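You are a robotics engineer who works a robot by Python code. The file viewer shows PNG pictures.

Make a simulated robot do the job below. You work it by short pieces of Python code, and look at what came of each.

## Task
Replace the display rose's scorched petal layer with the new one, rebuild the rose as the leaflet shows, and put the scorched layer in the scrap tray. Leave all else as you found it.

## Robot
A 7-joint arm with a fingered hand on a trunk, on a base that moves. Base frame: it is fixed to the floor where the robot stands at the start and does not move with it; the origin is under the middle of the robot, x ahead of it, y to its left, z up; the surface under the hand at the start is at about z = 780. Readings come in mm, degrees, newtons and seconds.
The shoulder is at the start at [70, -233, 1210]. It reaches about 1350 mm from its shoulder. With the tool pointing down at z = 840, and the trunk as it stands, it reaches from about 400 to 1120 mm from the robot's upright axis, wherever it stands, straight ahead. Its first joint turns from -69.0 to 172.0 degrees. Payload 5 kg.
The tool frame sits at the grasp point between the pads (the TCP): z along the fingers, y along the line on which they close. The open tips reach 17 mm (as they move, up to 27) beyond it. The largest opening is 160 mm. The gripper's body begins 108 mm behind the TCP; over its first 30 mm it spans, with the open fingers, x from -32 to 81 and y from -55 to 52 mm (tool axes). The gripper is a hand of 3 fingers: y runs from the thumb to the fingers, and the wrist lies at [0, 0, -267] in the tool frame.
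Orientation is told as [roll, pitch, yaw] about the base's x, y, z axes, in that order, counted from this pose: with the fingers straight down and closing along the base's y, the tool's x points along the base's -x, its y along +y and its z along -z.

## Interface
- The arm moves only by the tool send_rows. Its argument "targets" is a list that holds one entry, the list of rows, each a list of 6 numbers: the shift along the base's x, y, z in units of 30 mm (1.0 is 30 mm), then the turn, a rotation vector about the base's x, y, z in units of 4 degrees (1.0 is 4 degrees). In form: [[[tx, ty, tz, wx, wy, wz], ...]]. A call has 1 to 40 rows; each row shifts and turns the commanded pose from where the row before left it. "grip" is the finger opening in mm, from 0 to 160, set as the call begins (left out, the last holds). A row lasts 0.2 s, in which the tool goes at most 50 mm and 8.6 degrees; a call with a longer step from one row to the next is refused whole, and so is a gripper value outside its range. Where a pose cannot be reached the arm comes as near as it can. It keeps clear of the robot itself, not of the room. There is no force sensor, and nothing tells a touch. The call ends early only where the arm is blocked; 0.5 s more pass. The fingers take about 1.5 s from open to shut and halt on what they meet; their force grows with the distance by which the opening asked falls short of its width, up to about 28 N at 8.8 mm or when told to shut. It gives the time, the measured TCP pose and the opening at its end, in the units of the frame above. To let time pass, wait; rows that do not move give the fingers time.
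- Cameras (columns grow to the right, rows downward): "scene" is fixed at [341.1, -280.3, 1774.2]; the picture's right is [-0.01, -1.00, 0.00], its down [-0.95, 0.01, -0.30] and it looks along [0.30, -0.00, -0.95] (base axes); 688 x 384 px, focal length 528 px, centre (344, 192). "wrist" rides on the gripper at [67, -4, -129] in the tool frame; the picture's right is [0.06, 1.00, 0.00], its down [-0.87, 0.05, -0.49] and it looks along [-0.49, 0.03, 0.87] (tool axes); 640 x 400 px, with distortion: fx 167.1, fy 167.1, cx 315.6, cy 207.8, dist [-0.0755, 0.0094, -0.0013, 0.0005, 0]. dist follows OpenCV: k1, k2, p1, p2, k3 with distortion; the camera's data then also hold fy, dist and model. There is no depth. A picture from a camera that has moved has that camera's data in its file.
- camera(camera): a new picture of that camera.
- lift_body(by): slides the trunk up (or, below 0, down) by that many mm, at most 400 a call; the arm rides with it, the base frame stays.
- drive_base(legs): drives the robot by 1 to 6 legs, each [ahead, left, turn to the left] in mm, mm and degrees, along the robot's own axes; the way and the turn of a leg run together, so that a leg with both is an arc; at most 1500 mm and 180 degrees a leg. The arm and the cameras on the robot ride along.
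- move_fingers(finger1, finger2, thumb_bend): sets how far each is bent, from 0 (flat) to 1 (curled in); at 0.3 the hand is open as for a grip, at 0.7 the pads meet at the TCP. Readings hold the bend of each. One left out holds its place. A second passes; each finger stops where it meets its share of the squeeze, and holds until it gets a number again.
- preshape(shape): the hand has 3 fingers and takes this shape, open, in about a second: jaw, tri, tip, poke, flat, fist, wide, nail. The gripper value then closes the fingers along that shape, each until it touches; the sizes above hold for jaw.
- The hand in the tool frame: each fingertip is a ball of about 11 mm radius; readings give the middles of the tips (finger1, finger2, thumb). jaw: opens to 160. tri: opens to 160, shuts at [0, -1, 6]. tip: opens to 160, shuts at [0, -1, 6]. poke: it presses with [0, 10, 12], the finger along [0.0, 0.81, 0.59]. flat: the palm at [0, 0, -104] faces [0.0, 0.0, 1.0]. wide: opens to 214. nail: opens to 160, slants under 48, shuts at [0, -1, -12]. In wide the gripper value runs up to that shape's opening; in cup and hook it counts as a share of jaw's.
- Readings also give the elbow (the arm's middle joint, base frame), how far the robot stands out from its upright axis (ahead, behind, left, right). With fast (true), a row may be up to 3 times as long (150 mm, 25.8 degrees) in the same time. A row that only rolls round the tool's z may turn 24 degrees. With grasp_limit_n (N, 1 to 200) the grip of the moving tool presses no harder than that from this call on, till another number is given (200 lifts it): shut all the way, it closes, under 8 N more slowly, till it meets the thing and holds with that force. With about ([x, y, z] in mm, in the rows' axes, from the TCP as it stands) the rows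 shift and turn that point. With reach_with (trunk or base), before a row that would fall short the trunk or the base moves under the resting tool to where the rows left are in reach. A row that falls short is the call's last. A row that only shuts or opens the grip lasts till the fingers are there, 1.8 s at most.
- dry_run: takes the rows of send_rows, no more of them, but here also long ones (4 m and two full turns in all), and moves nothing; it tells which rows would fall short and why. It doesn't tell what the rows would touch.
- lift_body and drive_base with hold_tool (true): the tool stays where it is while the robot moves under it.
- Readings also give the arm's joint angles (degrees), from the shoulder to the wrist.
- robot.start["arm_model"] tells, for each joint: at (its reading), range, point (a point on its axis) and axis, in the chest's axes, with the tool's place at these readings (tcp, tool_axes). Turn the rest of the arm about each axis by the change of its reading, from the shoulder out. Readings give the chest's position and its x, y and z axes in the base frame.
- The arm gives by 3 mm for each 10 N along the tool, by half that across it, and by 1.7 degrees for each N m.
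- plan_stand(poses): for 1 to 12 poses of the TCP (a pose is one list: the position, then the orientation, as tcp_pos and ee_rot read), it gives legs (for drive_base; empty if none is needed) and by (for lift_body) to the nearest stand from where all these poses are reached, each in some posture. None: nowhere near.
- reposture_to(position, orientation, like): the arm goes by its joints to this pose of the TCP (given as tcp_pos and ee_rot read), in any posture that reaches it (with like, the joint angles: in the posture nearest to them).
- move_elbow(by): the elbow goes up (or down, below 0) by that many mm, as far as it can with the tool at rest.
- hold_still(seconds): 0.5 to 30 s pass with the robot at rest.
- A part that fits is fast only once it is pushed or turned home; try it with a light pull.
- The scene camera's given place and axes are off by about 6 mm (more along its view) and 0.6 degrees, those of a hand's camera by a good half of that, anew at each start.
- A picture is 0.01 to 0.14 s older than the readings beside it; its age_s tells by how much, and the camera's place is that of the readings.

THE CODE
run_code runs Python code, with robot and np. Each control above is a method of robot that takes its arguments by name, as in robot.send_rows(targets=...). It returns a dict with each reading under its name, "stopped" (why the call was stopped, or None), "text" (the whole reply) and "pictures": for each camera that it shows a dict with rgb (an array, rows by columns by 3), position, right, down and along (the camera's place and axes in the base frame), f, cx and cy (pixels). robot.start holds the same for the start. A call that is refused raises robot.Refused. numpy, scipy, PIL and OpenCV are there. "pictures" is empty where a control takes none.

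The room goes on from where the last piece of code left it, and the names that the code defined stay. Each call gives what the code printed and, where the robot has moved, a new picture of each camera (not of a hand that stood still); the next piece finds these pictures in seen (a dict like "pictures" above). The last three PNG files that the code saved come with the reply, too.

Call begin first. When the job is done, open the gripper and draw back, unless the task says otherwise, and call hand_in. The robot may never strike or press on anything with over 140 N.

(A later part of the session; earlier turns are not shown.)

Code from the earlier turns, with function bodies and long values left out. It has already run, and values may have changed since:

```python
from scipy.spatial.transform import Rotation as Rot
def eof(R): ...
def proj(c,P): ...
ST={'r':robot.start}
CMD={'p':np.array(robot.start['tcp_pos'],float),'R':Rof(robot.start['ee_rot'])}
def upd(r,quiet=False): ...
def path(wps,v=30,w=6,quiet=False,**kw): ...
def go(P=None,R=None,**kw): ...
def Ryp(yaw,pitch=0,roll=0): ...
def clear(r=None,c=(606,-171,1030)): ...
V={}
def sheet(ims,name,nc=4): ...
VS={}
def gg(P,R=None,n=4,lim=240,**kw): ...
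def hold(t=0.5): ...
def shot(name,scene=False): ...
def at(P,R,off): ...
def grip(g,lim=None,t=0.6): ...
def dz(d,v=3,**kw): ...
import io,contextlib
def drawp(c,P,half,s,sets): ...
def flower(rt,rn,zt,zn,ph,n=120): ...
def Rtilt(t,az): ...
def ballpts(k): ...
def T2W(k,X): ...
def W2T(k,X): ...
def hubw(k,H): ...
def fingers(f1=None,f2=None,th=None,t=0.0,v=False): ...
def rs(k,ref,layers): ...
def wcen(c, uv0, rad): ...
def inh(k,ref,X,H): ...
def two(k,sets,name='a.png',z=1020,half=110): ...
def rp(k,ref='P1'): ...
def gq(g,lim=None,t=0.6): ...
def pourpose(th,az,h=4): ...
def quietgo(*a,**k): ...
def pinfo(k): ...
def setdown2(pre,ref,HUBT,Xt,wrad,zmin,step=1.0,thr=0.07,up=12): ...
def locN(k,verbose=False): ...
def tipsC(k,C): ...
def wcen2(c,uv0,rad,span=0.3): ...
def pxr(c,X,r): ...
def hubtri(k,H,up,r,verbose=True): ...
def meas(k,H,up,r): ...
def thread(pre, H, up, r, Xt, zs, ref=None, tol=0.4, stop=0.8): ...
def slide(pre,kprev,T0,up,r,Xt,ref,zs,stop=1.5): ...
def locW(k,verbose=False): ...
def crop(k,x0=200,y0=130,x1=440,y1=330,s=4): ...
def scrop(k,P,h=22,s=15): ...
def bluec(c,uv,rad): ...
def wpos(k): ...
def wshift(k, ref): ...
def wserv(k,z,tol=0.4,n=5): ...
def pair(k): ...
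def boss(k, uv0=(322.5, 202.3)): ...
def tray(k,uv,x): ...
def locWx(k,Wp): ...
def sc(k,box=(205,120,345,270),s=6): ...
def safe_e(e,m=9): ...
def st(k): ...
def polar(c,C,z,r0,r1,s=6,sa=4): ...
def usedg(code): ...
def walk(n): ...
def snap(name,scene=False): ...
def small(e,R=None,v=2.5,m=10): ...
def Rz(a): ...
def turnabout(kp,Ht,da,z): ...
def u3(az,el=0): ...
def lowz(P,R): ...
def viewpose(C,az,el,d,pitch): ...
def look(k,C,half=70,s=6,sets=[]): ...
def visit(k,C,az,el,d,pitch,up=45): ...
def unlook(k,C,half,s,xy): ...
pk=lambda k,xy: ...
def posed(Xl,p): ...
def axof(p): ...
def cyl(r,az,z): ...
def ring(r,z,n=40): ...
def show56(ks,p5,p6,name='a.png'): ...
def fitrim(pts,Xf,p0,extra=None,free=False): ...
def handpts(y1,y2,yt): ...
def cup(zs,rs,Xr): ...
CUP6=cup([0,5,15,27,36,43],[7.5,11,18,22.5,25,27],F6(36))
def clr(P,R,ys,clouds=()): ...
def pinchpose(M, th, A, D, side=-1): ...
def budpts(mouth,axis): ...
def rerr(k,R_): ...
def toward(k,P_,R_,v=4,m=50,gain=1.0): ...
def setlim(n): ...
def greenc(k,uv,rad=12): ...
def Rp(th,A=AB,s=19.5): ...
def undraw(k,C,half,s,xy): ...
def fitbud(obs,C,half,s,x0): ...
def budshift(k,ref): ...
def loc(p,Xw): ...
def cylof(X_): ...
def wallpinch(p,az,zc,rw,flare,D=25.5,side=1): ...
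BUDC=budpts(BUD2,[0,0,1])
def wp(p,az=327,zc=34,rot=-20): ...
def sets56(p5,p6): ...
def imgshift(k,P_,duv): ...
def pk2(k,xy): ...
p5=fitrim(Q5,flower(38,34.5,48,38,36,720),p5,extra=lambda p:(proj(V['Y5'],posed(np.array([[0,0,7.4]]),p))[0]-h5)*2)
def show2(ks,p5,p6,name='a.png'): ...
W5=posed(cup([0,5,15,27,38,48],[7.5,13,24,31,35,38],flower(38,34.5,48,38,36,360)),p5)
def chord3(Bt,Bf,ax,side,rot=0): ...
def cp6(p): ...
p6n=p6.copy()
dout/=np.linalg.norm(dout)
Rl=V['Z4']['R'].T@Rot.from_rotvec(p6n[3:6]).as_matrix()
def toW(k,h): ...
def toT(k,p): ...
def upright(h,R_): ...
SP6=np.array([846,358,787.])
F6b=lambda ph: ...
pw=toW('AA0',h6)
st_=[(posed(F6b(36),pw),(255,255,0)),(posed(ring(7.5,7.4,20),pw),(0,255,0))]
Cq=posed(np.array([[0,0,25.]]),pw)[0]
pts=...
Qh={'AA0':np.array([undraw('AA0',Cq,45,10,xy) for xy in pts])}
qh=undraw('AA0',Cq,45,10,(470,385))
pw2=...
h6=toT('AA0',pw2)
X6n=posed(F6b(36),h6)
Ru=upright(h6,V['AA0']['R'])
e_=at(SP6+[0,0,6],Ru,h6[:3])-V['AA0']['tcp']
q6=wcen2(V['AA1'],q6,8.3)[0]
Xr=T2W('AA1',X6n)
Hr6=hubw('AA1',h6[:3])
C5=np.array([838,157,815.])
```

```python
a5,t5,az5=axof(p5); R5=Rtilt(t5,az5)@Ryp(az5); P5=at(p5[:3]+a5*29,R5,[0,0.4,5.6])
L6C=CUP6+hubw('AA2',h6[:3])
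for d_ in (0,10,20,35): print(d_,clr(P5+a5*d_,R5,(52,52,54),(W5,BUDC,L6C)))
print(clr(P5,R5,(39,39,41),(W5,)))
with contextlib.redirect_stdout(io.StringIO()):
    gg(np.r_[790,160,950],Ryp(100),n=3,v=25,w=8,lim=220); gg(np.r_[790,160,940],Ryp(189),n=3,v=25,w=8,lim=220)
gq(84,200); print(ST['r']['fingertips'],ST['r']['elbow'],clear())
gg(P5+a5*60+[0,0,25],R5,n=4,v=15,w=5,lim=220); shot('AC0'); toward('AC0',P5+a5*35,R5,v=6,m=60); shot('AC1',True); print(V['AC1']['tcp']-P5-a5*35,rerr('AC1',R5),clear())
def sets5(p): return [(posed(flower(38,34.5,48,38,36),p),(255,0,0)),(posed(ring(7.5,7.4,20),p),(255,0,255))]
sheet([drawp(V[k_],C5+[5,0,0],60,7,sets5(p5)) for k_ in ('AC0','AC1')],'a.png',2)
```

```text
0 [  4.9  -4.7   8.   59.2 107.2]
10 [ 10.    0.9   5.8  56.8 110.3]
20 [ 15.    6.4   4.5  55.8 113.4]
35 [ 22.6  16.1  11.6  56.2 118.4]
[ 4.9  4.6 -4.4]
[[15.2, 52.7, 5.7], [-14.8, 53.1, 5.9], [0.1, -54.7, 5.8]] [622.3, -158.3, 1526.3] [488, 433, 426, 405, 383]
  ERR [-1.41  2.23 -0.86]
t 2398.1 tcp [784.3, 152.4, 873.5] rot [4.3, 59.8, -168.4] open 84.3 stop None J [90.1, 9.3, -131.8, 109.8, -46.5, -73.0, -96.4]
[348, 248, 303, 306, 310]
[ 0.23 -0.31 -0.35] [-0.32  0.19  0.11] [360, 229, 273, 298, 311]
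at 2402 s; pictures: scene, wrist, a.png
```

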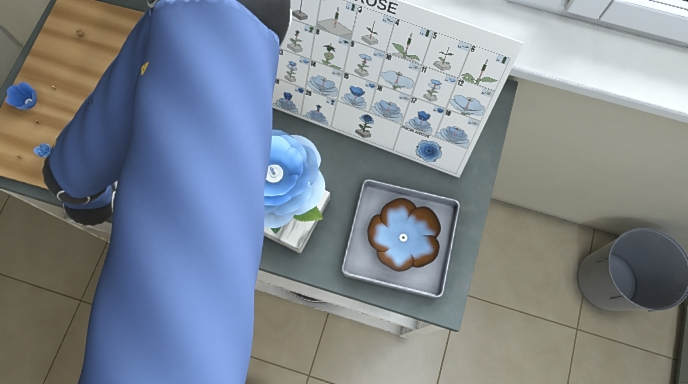

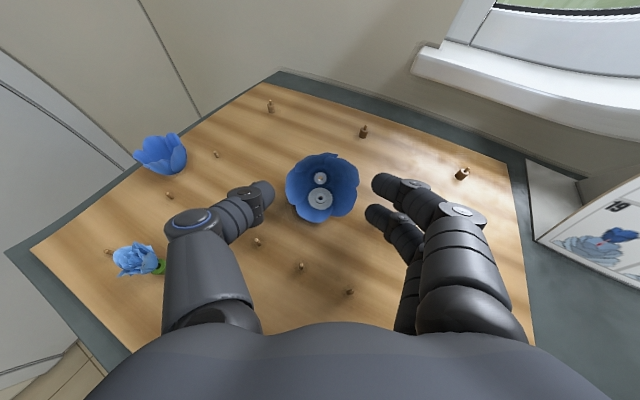

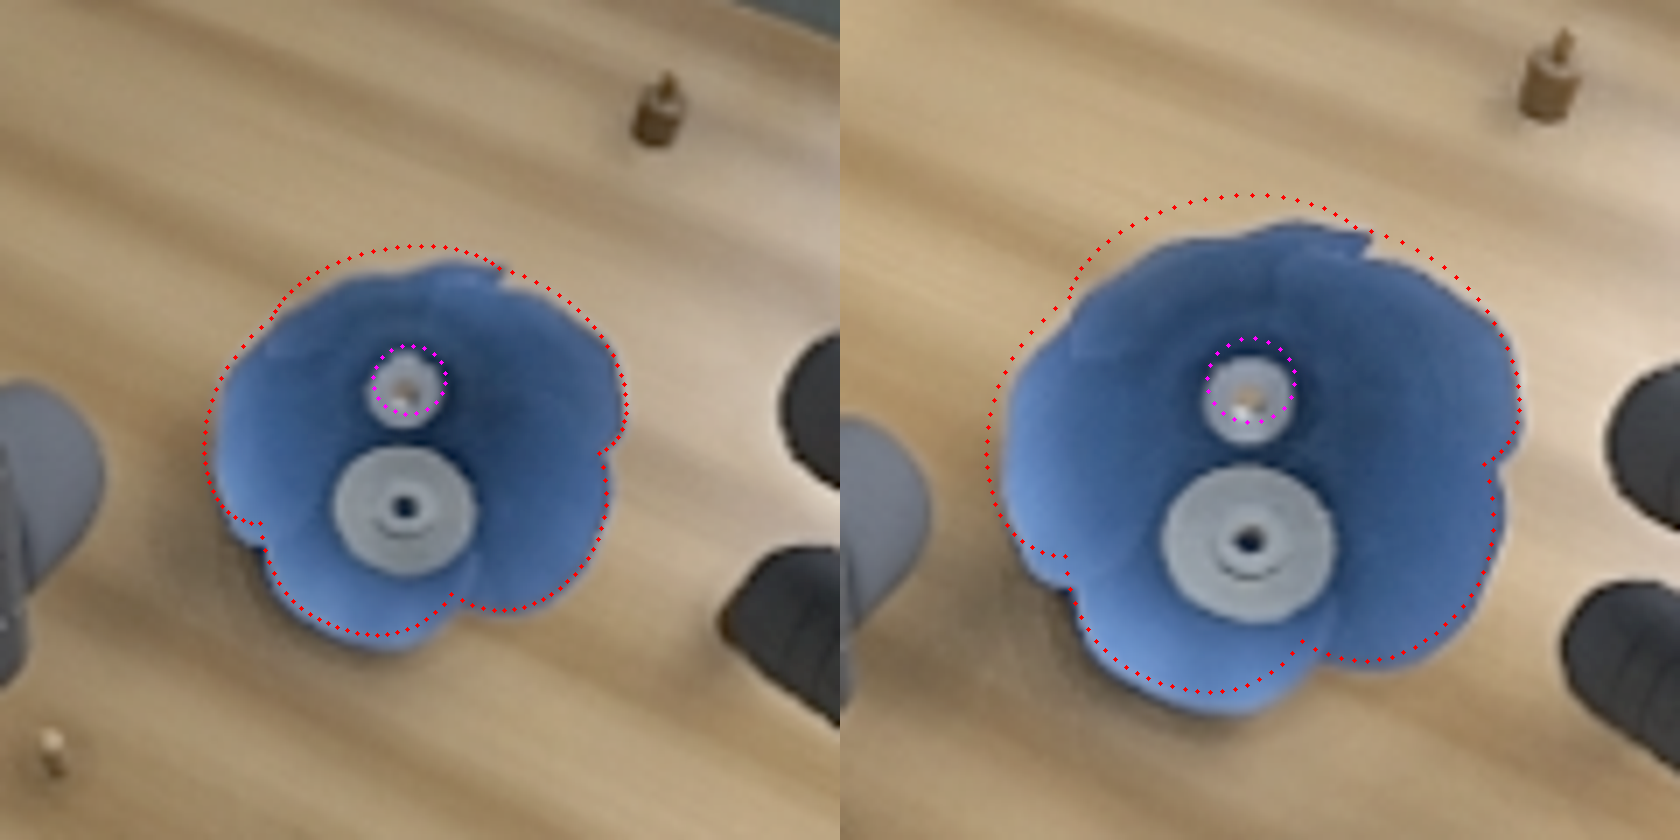

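```python
rimAB={'AB1':[(540,147),(525,177),(600,215),(690,265),(735,350),(738,410),(712,455),(730,520),(715,650),(670,720),(620,745),(550,735),(497,708),(440,785),(370,825),(280,795),(190,720),(168,640),(170,590),(100,580),(70,480),(80,370),(115,295),(180,245),(250,180),(330,157),(440,138)],
'AB2':[(x_-850,y_) for x_,y_ in [(1248,100),(1243,132),(1300,108),(1370,97),(1440,125),(1470,200),(1458,268),(1520,320),(1553,420),(1535,520),(1450,603),(1472,690),(1460,770),(1400,835),(1220,835),(1175,792),(1100,740),(1040,620),(1000,450),(1030,325),(1090,220),(1160,150)]]}
Q5={k_:np.array([unlook(k_,C5,85,5,xy) for xy in L_]) for k_,L_ in rimAB.items()}
hh={'AB1':unlook('AB1',C5,85,5,(420,315)),'AB2':unlook('AB2',C5,85,5,(305,390))}
p5=fitrim(Q5,flower(38,34.5,48,38,36,720),p5,extra=lambda p:np.concatenate([(proj(V[k_],posed(np.array([[0,0,7.4]]),p))[0]-q_)*3 for k_,q_ in hh.items()])); print(p5,axof(p5))
qh=undraw('AC1',C5+[5,0,0],60,7,(409,400)); dq=qh-proj(V['AC1'],posed(np.array([[0,0,7.4]]),p5))[0]; print(dq)
p5n=p5.copy(); p5n[:3]+=imgshift('AC1',p5[:3],dq)
W5=posed(cup([0,5,15,27,38,48],[7.5,13,24,31,35,38],flower(38,34.5,48,38,36,360)),p5n); a5,t5,az5=axof(p5n)
for dt in (0,-5):
  for roll in (0,8,14,20):
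    R5=Rtilt(t5+dt,az5)@Ryp(az5+roll); P5=at(p5n[:3]+a5*29.5,R5,[0,0.4,5.6]); print(dt,roll,[clr(P5+a5*d_,R5,(47,47,49),(W5,)).tolist() for d_ in (0,10,20)])
drawp(V['AC1'],C5+[5,0,0],60,7,sets5(p5n)).save('a.png')
```

```text
rms 1.7858381314178506
[864.96 163.74 801.5    0.25  -0.99  -0.08] (array([-0.83, -0.18,  0.52]), np.float64(58.41045531083416), np.float64(192.05559212876386))
[0.52 1.95]
0 0 [[4.6, -2.3, 3.0], [9.9, 3.2, 0.8], [15.1, 9.0, -0.3]]
0 8 [[10.3, 0.8, 3.0], [15.5, 4.9, 0.8], [20.7, 9.6, -0.3]]
0 14 [[7.1, 5.6, 3.1], [12.3, 8.2, 0.9], [17.5, 11.9, -0.0]]
0 20 [[2.8, 7.5, 3.3], [8.1, 10.5, 1.1], [13.3, 13.4, -0.0]]
-5 0 [[5.3, -1.2, 3.0], [10.5, 4.2, 0.8], [15.8, 9.7, -0.3]]
-5 8 [[10.6, 2.0, 2.7], [15.9, 5.6, 0.6], [21.1, 10.1, -0.2]]
-5 14 [[7.7, 6.8, 2.6], [12.9, 8.8, 0.6], [18.2, 12.0, -0.0]]
-5 20 [[3.7, 11.2, 2.6], [9.0, 13.1, 0.7], [14.2, 15.1, 0.0]]
at 2402 s; pictures: a.png
```

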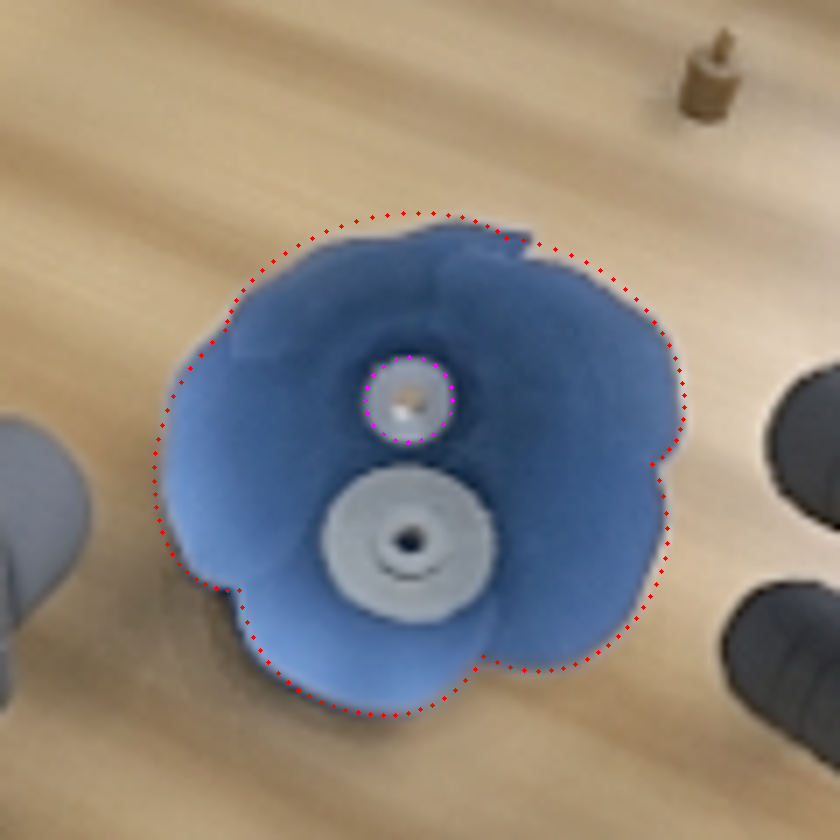

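```python
R5=Rtilt(t5,az5)@Ryp(az5+14); P5=at(p5n[:3]+a5*29.5,R5,[0,0.4,5.6])
nt=R5.T@(Rot.from_rotvec(p5n[3:6]).as_matrix()[:,0]); nw=Ryp(200)@nt; a0=np.degrees(np.arctan2(nw[1],nw[0])); print('notch az at yaw 200',a0%72,'yaw needed',200+((68-a0+36)%72-36))
quietgo(CMD['p']+(P5+a5*34-V['AC1']['tcp']),R5@V['AC1']['R'].T@CMD['R'],v=3,w=3); gq(76,200); print(ST['r']['fingertips']); shot('AC2')
toward('AC2',P5+a5*16,R5,v=3,m=25); shot('AC3'); gq(72,200); toward('AC3',P5+a5*5,R5,v=2,m=15); shot('AC4'); toward('AC4',P5,R5,v=1.5,m=8); shot('AC5')
print(V['AC5']['tcp']-P5,cylof(loc(p5n,ballpts('AC5'))),clear())
sheet([drawp(V[k_],C5+[5,0,0],55,6,sets5(p5n)) for k_ in ('AC3','AC4','AC5')],'a.png',3)
```

```text
notch az at yaw 200 61.16020598902264 yaw needed 206.83979401097736
[[14.7, 47.8, 5.9], [-14.5, 48.2, 5.9], [0.8, -50.3, 5.4]]
[-0.09 -0.16  1.32] [[ 48.6 320.   29.8]
 [ 47.9 283.3  29.8]
 [ 48.1 120.3  30.3]] [345, 193, 238, 290, 312]
at 2413 s; pictures: scene, wrist, a.png
```

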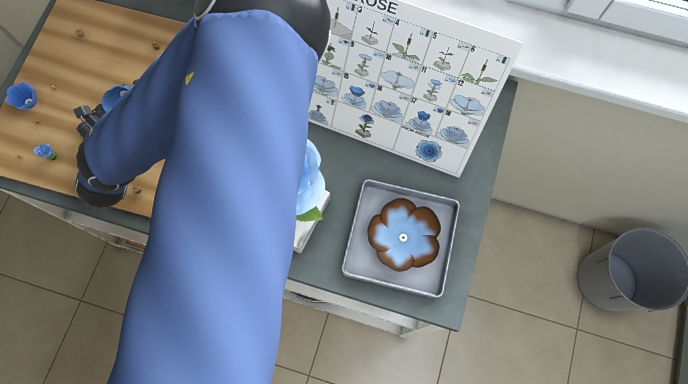

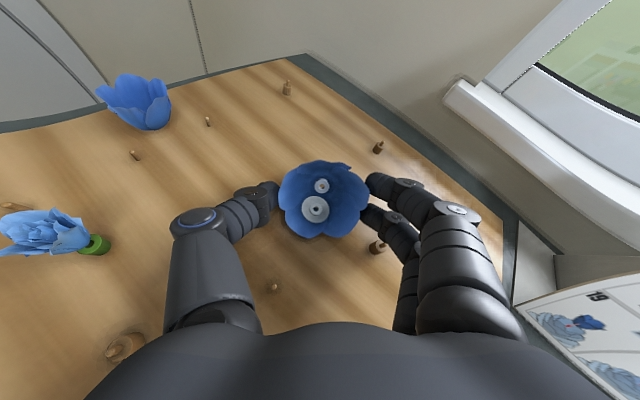

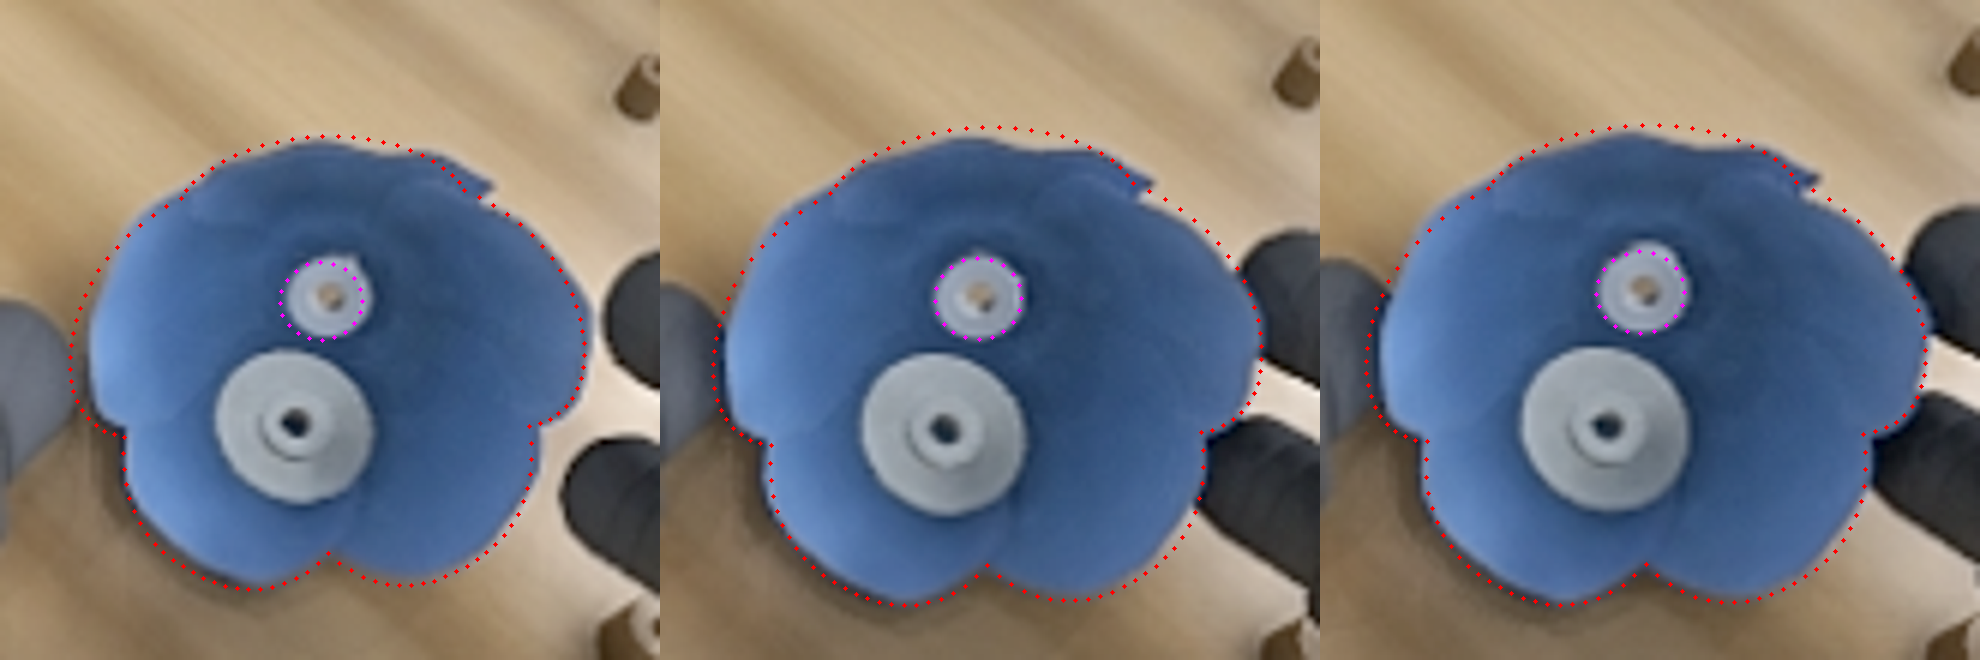

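```python
grip(62,3); grip(44,3,1.0); shot('AC6')
small([-2,-0.5,6],v=2); shot('AC7'); small([-3,-0.5,9],v=2); print(clear())
r=upd(robot.move_elbow(by=90)); print(r['elbow'],clear()); shot('AC8')
sheet([crop(k_,265,140,380,255,5) for k_ in ('AC6','AC7','AC8')],'a.png',3)
```

```text
grip 62 -> 62.0 [0.55, 0.54, 0.54] [[14.9, 41.0, 6.8], [-15.0, 41.7, 5.8], [0.5, -43.0, 4.7]] [834.4, 155.6, 820.4] [21.5, 55.6, -142.1]
grip 44 -> 58.3 [0.56, 0.56, 0.55] [[15.2, 39.2, 5.0], [-14.8, 39.3, 5.7], [-0.5, -40.9, 4.8]] [834.4, 155.6, 820.4] [21.5, 55.6, -142.1]
[353, 198, 239, 286, 306]
t 2421.2 tcp [829.4, 154.2, 833.5] rot [21.4, 55.6, -142.2] open 58.3 stop None J [95.5, 5.4, -145.2, 104.9, -17.3, -63.8, -125.5]
[631.2, -164.9, 1416.0] [383, 228, 256, 287, 306]
at 2422 s; pictures: scene, wrist, a.png
```

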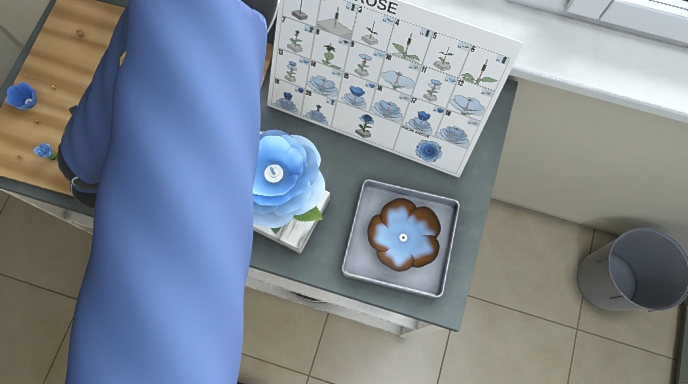

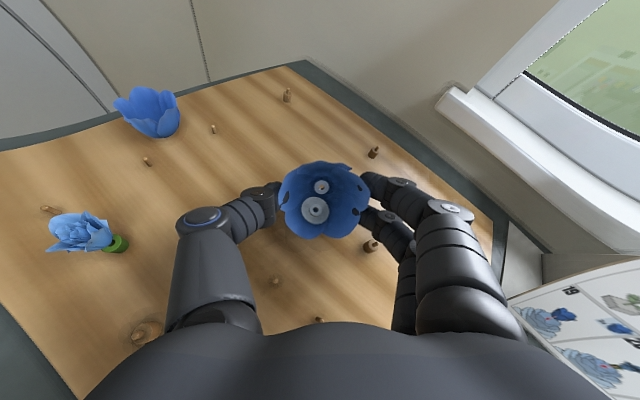

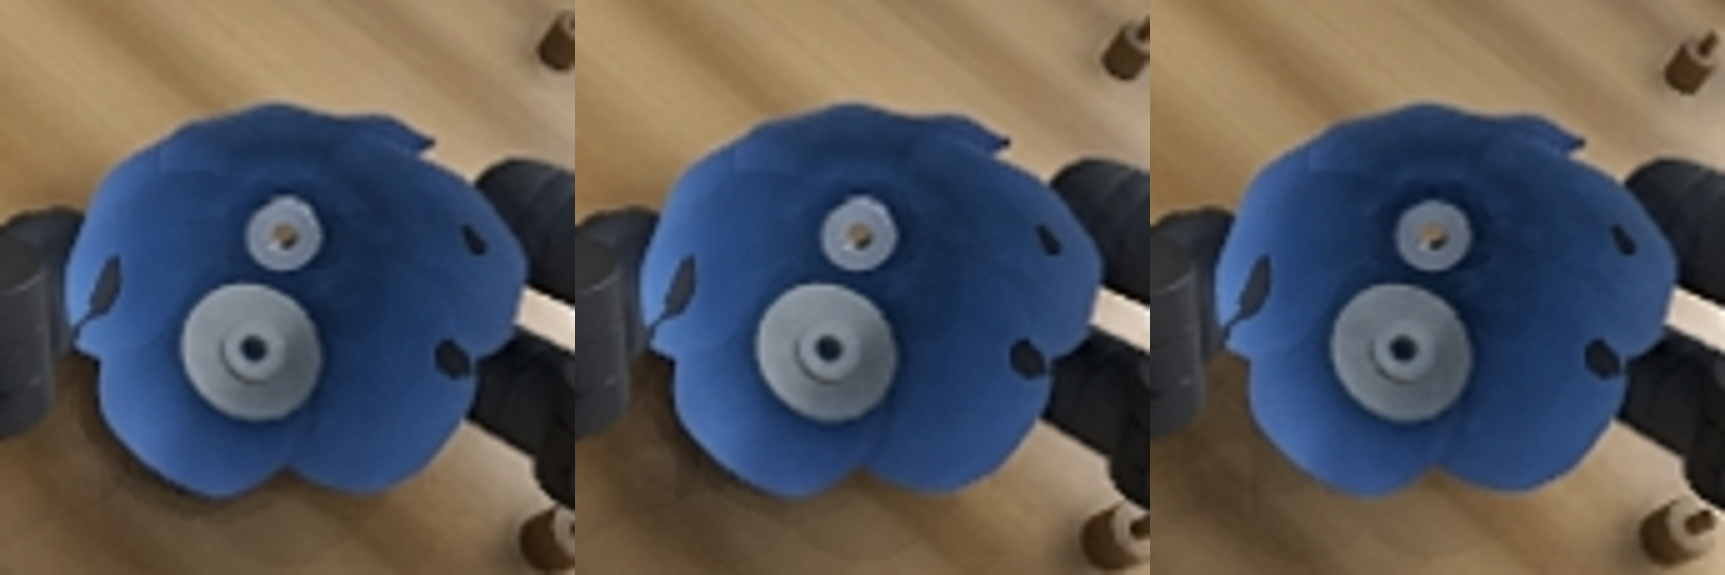

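```python
qh5=wcen2(V['AC8'],(321.3,186.5),7.6); print(qh5); qh5=qh5[0]
pp=p5n.copy(); pp[:3]+=imgshift('AC5',pp[:3],qh5-proj(V['AC5'],posed(np.array([[0,0,7.4]]),p5n))[0]); h5=toT('AC5',pp); print(h5,axof(h5)); X5n=posed(flower(38,34.5,48,38,36),h5)
dz(30,v=6,quiet=True)
HP=np.array([835,185,835.]); A5=192; RU5=upright(h5,CMD['R']); print(eof(RU5))
def tiltto(t,az,v=5,w=2,Hp=None):
    R_=Rtilt(t,az)@RU5; quietgo(at(HP if Hp is None else Hp,R_,h5[:3]),R_,v=v,w=w)
ims=[]
for t_ in (48,38,30,22,14,0):
    tiltto(t_,A5); shot('AD%d'%t_); ims.append(crop('AD%d'%t_,280,150,365,235,7)); print(t_,axof(toW('AD%d'%t_,h5))[1:],clear()[1])
sheet(ims,'a.png',3)
```

```text
(array([321.16, 186.67]), array([14.37, 48.  ]))
[-1.21  0.51 35.75  3.02  0.84 -0.  ] (array([-0.  , -0.01, -1.  ]), np.float64(179.6533508896162), np.float64(261.5145479321686))
[  -0.34   -0.05 -153.61]
48 (np.float64(48.77394291405685), np.float64(189.19967634044883)) 231
38 (np.float64(39.09195965658411), np.float64(188.72339033412464)) 259
30 (np.float64(30.72010364180451), np.float64(188.3292527982538)) 281
22 (np.float64(22.69897687919987), np.float64(187.2774434170454)) 297
14 (np.float64(15.076186146322774), np.float64(184.73395788183768)) 311
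0 (np.float64(2.1800478838772652), np.float64(128.14459446231243)) 342
at 2435 s; pictures: scene, wrist, a.png
```

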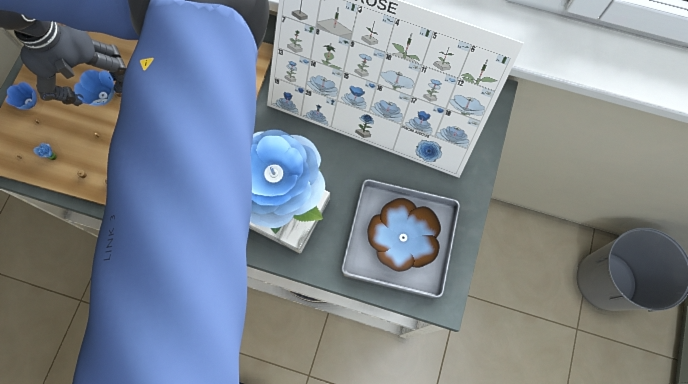

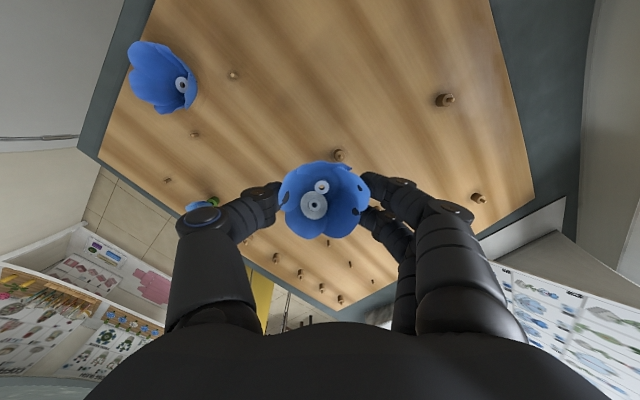

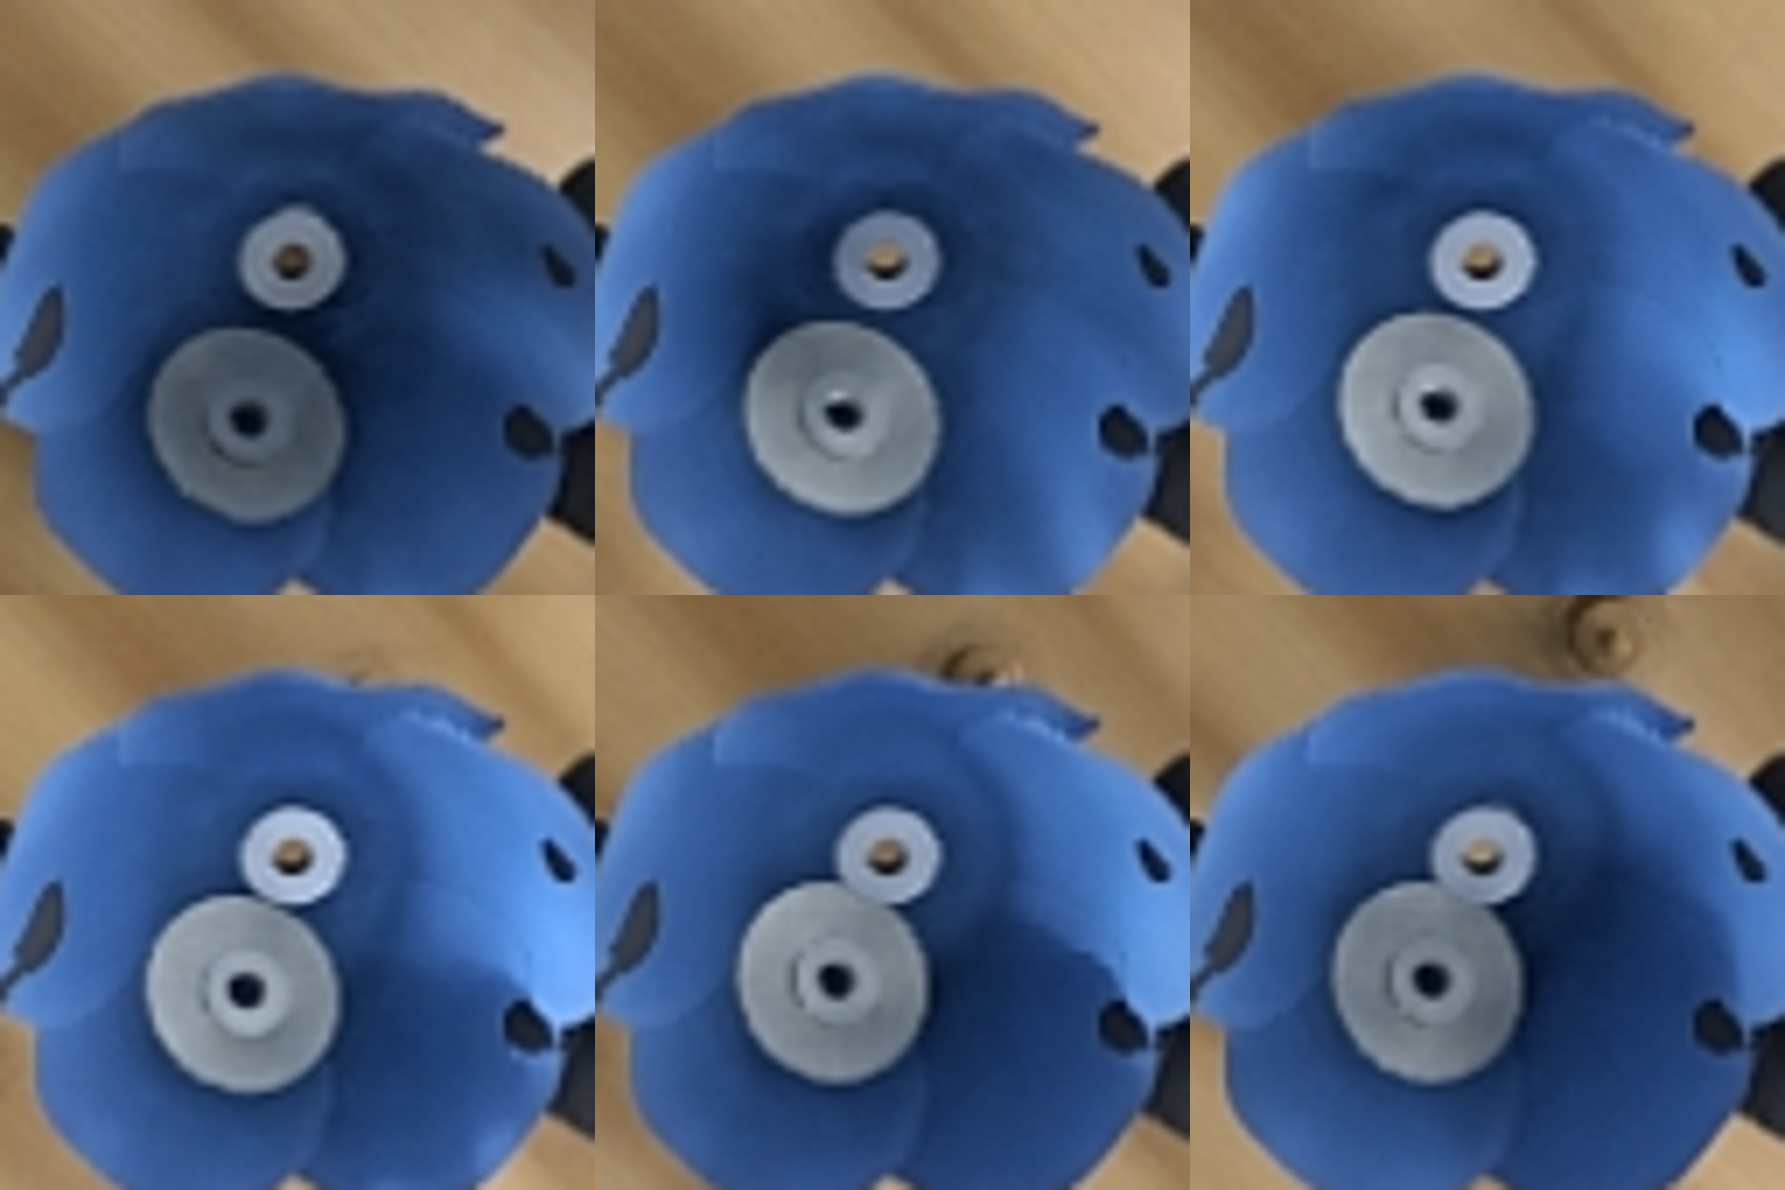

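```python
import inspect
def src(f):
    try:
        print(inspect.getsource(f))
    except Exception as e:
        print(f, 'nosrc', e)
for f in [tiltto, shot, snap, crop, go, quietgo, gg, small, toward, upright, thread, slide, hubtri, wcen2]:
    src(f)
print(ST['tcp_pos'], ST['ee_rot'])
```

```text
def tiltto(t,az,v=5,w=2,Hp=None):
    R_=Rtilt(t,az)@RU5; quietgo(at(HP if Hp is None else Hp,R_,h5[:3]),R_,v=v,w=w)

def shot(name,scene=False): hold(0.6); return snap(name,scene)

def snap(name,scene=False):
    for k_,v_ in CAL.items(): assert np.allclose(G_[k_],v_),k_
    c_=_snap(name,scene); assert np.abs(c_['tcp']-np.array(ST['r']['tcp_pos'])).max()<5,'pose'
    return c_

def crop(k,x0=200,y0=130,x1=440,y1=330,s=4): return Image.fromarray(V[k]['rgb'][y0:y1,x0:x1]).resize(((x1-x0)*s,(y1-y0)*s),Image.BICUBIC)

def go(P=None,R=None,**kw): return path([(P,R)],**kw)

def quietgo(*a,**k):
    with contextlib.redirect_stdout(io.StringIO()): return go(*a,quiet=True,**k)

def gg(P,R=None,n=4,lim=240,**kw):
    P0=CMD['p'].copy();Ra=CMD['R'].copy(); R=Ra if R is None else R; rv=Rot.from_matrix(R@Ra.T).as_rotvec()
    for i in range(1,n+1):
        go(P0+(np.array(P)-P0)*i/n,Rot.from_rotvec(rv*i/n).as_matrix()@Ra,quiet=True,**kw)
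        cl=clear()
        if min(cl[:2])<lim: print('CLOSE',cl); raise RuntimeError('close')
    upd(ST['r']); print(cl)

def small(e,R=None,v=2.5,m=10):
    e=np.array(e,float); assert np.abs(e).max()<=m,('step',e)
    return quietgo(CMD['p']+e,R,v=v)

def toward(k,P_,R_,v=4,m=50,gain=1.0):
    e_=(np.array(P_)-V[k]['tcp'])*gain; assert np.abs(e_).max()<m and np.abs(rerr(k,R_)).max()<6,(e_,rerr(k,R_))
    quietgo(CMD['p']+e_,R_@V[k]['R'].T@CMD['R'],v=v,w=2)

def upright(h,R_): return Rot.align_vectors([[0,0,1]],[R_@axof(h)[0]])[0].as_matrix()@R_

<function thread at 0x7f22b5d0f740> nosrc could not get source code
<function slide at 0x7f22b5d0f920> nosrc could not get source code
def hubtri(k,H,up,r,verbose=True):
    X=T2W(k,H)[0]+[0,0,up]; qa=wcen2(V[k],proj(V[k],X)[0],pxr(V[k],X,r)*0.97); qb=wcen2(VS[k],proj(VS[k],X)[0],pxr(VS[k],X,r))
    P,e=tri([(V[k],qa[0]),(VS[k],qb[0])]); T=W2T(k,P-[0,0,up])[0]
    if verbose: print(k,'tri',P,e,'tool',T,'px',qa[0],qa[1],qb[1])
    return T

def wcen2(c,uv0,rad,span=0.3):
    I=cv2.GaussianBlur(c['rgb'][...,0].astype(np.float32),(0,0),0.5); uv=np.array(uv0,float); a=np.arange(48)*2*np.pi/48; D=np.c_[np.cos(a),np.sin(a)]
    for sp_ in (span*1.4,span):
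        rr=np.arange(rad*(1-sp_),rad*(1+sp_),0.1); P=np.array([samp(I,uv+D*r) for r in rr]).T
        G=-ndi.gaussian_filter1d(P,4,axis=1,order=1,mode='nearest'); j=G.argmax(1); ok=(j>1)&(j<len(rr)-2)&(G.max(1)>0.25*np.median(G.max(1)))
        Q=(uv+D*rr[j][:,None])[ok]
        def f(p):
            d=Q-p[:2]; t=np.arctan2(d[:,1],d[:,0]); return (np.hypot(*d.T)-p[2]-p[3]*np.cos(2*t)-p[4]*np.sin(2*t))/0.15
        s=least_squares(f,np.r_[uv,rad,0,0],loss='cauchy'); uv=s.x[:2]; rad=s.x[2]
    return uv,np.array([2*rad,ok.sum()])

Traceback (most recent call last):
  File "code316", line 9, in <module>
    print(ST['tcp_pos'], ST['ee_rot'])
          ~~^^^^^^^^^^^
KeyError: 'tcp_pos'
at 2435 s; pictures: none, as the robot has not moved
```

```python
print(ST['r']['tcp_pos'], ST['r']['ee_rot'], CMD['p'])
c_=shot('AE0',scene=True)
im=crop('AE0',270,140,380,240,9); im.save('a.png')
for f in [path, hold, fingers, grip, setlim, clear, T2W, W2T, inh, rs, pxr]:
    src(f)
print(h5, qh5)
```

```text
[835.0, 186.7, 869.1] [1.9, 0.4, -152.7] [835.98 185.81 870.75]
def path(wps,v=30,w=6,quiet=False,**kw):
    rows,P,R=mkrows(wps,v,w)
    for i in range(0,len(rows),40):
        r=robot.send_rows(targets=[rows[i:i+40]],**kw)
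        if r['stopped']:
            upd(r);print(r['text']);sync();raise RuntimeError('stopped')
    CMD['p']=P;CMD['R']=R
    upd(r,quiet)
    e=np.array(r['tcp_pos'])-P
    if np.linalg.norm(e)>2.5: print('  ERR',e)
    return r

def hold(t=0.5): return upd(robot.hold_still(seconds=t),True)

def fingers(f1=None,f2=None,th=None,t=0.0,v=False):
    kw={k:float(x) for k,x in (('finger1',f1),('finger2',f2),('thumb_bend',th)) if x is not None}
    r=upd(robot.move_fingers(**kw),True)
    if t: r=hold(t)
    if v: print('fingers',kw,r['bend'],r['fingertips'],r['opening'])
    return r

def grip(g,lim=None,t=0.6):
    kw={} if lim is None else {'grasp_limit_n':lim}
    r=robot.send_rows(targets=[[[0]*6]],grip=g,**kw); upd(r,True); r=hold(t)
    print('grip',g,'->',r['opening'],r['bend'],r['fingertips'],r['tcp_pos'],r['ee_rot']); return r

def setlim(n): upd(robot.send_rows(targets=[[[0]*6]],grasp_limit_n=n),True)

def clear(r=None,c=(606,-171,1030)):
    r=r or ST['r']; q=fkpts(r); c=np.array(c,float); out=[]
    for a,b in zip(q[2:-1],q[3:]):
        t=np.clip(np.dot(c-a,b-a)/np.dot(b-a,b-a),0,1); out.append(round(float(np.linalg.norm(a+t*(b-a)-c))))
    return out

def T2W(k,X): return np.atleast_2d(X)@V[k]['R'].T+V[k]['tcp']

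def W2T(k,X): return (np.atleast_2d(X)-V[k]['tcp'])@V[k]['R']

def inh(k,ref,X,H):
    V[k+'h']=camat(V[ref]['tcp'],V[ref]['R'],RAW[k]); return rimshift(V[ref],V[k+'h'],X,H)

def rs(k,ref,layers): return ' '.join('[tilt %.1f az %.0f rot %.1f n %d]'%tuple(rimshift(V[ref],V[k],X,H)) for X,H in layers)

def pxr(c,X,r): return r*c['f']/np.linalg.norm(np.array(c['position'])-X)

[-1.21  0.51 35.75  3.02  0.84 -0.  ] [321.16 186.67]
at 2436 s; pictures: scene, wrist, a.png
```

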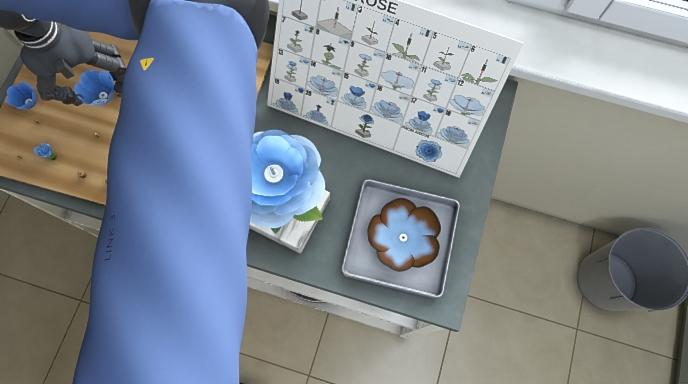

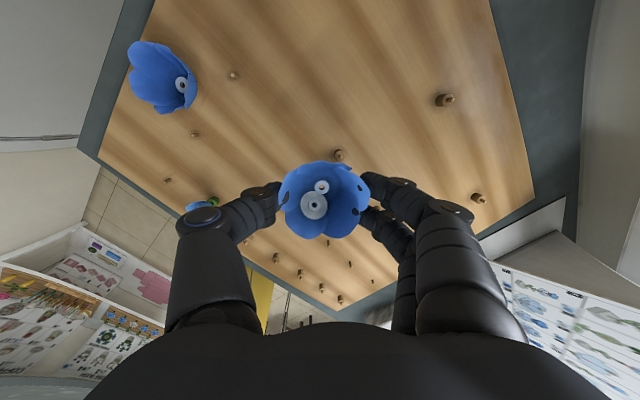

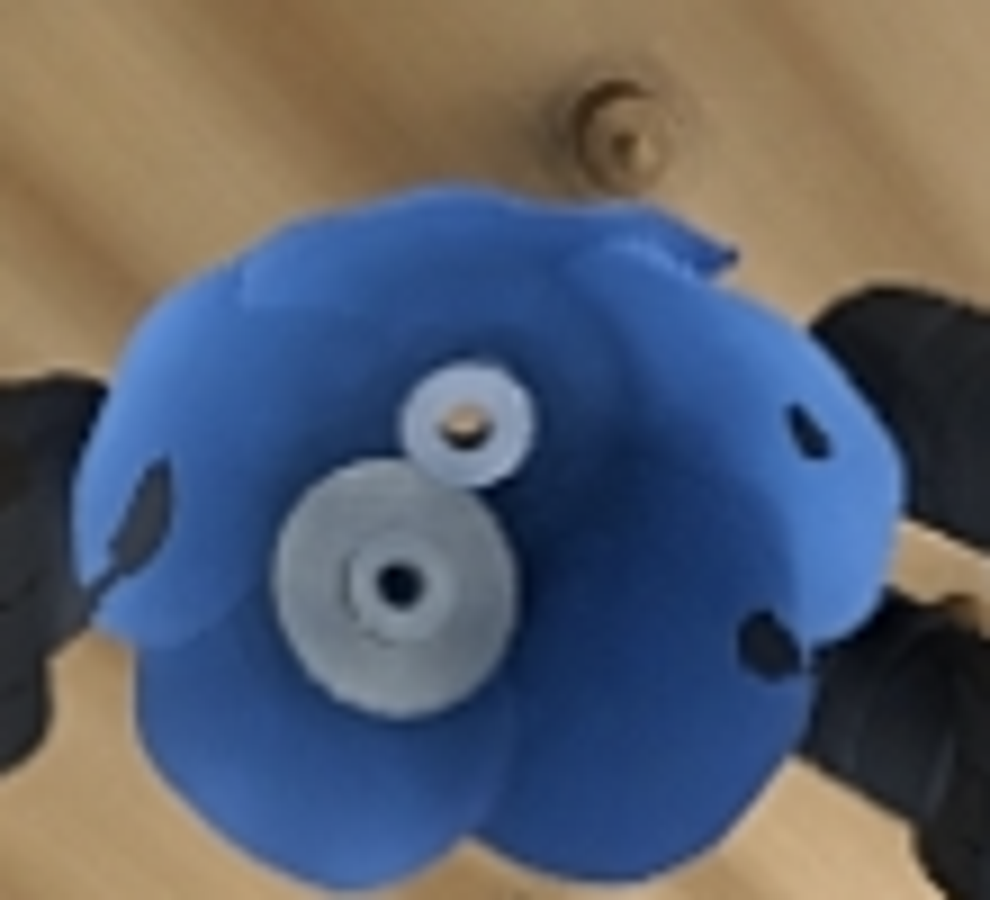

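```python
import linecache
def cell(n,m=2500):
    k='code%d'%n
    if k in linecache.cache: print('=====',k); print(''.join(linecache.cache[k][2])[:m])
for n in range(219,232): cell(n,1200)
```

```text
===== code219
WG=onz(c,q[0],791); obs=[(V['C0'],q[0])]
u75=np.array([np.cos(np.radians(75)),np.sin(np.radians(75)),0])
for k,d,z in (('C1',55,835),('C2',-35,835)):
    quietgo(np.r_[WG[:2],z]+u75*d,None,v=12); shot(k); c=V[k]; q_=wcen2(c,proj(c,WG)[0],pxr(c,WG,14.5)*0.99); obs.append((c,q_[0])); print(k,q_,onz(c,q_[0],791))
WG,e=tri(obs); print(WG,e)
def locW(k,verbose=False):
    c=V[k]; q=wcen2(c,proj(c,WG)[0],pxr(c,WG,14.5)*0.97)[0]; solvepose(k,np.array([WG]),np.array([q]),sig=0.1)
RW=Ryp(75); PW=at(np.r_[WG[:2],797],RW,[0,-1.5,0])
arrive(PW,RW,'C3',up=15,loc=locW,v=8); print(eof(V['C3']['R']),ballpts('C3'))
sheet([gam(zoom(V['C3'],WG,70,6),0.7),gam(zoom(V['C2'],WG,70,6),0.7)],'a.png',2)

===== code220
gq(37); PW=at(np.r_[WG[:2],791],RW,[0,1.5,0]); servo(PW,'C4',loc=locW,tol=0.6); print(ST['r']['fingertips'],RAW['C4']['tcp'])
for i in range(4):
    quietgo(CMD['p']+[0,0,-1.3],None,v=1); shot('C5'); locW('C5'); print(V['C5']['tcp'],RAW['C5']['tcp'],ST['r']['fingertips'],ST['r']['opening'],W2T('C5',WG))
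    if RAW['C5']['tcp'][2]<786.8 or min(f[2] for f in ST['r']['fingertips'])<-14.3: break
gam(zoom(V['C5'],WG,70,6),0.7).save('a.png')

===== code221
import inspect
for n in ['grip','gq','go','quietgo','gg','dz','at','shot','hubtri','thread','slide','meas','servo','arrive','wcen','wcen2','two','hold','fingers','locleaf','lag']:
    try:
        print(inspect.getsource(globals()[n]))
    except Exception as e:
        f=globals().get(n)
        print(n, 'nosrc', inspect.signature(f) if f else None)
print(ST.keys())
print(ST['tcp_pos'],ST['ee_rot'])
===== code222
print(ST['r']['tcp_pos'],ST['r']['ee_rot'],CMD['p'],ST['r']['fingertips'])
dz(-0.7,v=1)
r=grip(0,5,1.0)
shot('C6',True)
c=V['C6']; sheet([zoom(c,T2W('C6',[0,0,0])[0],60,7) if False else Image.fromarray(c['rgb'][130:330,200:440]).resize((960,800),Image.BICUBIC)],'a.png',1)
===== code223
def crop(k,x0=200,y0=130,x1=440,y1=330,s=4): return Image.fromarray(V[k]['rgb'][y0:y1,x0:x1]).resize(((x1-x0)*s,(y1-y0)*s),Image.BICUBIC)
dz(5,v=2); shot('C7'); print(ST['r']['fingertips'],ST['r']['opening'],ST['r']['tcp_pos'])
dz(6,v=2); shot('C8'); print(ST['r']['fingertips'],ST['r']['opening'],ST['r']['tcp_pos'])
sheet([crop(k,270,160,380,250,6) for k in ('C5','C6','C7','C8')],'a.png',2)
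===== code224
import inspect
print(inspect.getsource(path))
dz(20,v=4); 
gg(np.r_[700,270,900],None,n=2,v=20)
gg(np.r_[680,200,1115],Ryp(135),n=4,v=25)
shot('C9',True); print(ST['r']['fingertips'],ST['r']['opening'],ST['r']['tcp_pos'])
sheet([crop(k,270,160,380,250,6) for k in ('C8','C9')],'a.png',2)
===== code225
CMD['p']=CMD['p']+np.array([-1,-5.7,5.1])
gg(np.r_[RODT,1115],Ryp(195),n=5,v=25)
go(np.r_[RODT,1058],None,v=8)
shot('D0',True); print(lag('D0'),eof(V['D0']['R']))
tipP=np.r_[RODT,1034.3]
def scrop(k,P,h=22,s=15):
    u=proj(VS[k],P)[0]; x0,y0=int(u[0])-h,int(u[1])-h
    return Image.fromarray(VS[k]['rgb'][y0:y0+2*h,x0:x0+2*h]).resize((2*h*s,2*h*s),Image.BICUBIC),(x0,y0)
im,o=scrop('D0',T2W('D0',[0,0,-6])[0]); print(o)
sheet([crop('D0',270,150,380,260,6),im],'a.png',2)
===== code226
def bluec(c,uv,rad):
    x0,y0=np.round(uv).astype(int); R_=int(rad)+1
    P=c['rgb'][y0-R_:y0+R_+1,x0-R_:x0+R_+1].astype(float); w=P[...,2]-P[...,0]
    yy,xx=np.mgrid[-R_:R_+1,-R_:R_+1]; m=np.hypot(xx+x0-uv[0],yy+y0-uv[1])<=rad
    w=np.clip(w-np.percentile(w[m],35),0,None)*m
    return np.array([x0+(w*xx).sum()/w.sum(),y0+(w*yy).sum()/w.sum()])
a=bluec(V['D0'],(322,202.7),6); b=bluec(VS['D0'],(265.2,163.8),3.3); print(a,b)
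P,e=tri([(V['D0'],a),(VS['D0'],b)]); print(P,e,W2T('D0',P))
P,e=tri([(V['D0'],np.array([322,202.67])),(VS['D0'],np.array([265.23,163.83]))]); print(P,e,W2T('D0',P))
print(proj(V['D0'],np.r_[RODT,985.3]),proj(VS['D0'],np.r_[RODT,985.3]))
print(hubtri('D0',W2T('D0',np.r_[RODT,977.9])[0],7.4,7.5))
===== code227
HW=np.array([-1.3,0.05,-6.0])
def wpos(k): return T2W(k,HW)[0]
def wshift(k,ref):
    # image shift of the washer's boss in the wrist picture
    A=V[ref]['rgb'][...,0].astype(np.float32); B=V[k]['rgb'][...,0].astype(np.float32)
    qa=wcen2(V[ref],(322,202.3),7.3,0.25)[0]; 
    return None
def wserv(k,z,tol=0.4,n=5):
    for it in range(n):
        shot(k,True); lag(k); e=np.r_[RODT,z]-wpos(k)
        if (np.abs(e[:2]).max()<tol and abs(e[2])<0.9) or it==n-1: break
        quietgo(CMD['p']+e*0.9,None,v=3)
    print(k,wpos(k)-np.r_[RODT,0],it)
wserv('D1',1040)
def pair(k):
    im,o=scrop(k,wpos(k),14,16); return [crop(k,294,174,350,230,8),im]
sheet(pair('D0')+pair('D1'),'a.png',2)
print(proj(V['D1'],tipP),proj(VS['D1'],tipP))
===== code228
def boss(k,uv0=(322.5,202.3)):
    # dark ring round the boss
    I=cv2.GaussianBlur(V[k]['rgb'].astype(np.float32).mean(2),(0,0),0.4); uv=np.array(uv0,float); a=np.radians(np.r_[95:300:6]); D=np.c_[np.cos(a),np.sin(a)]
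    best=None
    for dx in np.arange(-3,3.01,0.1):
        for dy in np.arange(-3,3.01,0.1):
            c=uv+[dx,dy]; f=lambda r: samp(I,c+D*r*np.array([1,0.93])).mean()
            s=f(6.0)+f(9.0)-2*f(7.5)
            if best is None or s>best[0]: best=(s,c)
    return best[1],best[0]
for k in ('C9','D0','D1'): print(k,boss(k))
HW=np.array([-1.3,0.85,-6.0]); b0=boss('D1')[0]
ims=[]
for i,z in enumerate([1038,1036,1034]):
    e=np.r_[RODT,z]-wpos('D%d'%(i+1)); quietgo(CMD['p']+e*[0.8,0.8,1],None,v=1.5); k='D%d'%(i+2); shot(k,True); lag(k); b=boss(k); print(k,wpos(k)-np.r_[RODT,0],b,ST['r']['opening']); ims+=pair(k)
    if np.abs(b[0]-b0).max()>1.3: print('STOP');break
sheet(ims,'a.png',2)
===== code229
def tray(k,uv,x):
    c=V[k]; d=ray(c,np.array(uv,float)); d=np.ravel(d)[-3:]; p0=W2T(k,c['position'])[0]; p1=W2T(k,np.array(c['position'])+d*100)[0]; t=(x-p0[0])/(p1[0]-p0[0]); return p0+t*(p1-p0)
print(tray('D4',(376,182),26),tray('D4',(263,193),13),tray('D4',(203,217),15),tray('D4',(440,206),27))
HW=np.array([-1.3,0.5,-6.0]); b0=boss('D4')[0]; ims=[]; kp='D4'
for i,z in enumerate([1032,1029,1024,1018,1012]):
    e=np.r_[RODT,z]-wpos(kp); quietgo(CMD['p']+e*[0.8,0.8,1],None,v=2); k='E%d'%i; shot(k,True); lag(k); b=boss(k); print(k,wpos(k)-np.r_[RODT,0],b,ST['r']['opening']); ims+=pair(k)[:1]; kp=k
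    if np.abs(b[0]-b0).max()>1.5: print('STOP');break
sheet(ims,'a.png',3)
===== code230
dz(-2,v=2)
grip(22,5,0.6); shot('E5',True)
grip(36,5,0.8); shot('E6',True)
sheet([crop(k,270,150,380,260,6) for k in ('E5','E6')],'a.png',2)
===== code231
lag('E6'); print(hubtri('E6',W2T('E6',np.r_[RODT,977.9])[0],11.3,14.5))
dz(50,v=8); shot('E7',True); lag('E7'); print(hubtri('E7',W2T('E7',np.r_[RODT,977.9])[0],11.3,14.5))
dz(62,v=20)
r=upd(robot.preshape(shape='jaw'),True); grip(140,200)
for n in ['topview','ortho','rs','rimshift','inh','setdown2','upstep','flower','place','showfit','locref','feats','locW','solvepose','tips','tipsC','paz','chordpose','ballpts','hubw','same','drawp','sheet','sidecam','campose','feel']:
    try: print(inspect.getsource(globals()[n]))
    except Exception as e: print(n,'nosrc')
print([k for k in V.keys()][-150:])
at 2436 s; pictures: none, as the robot has not moved
```

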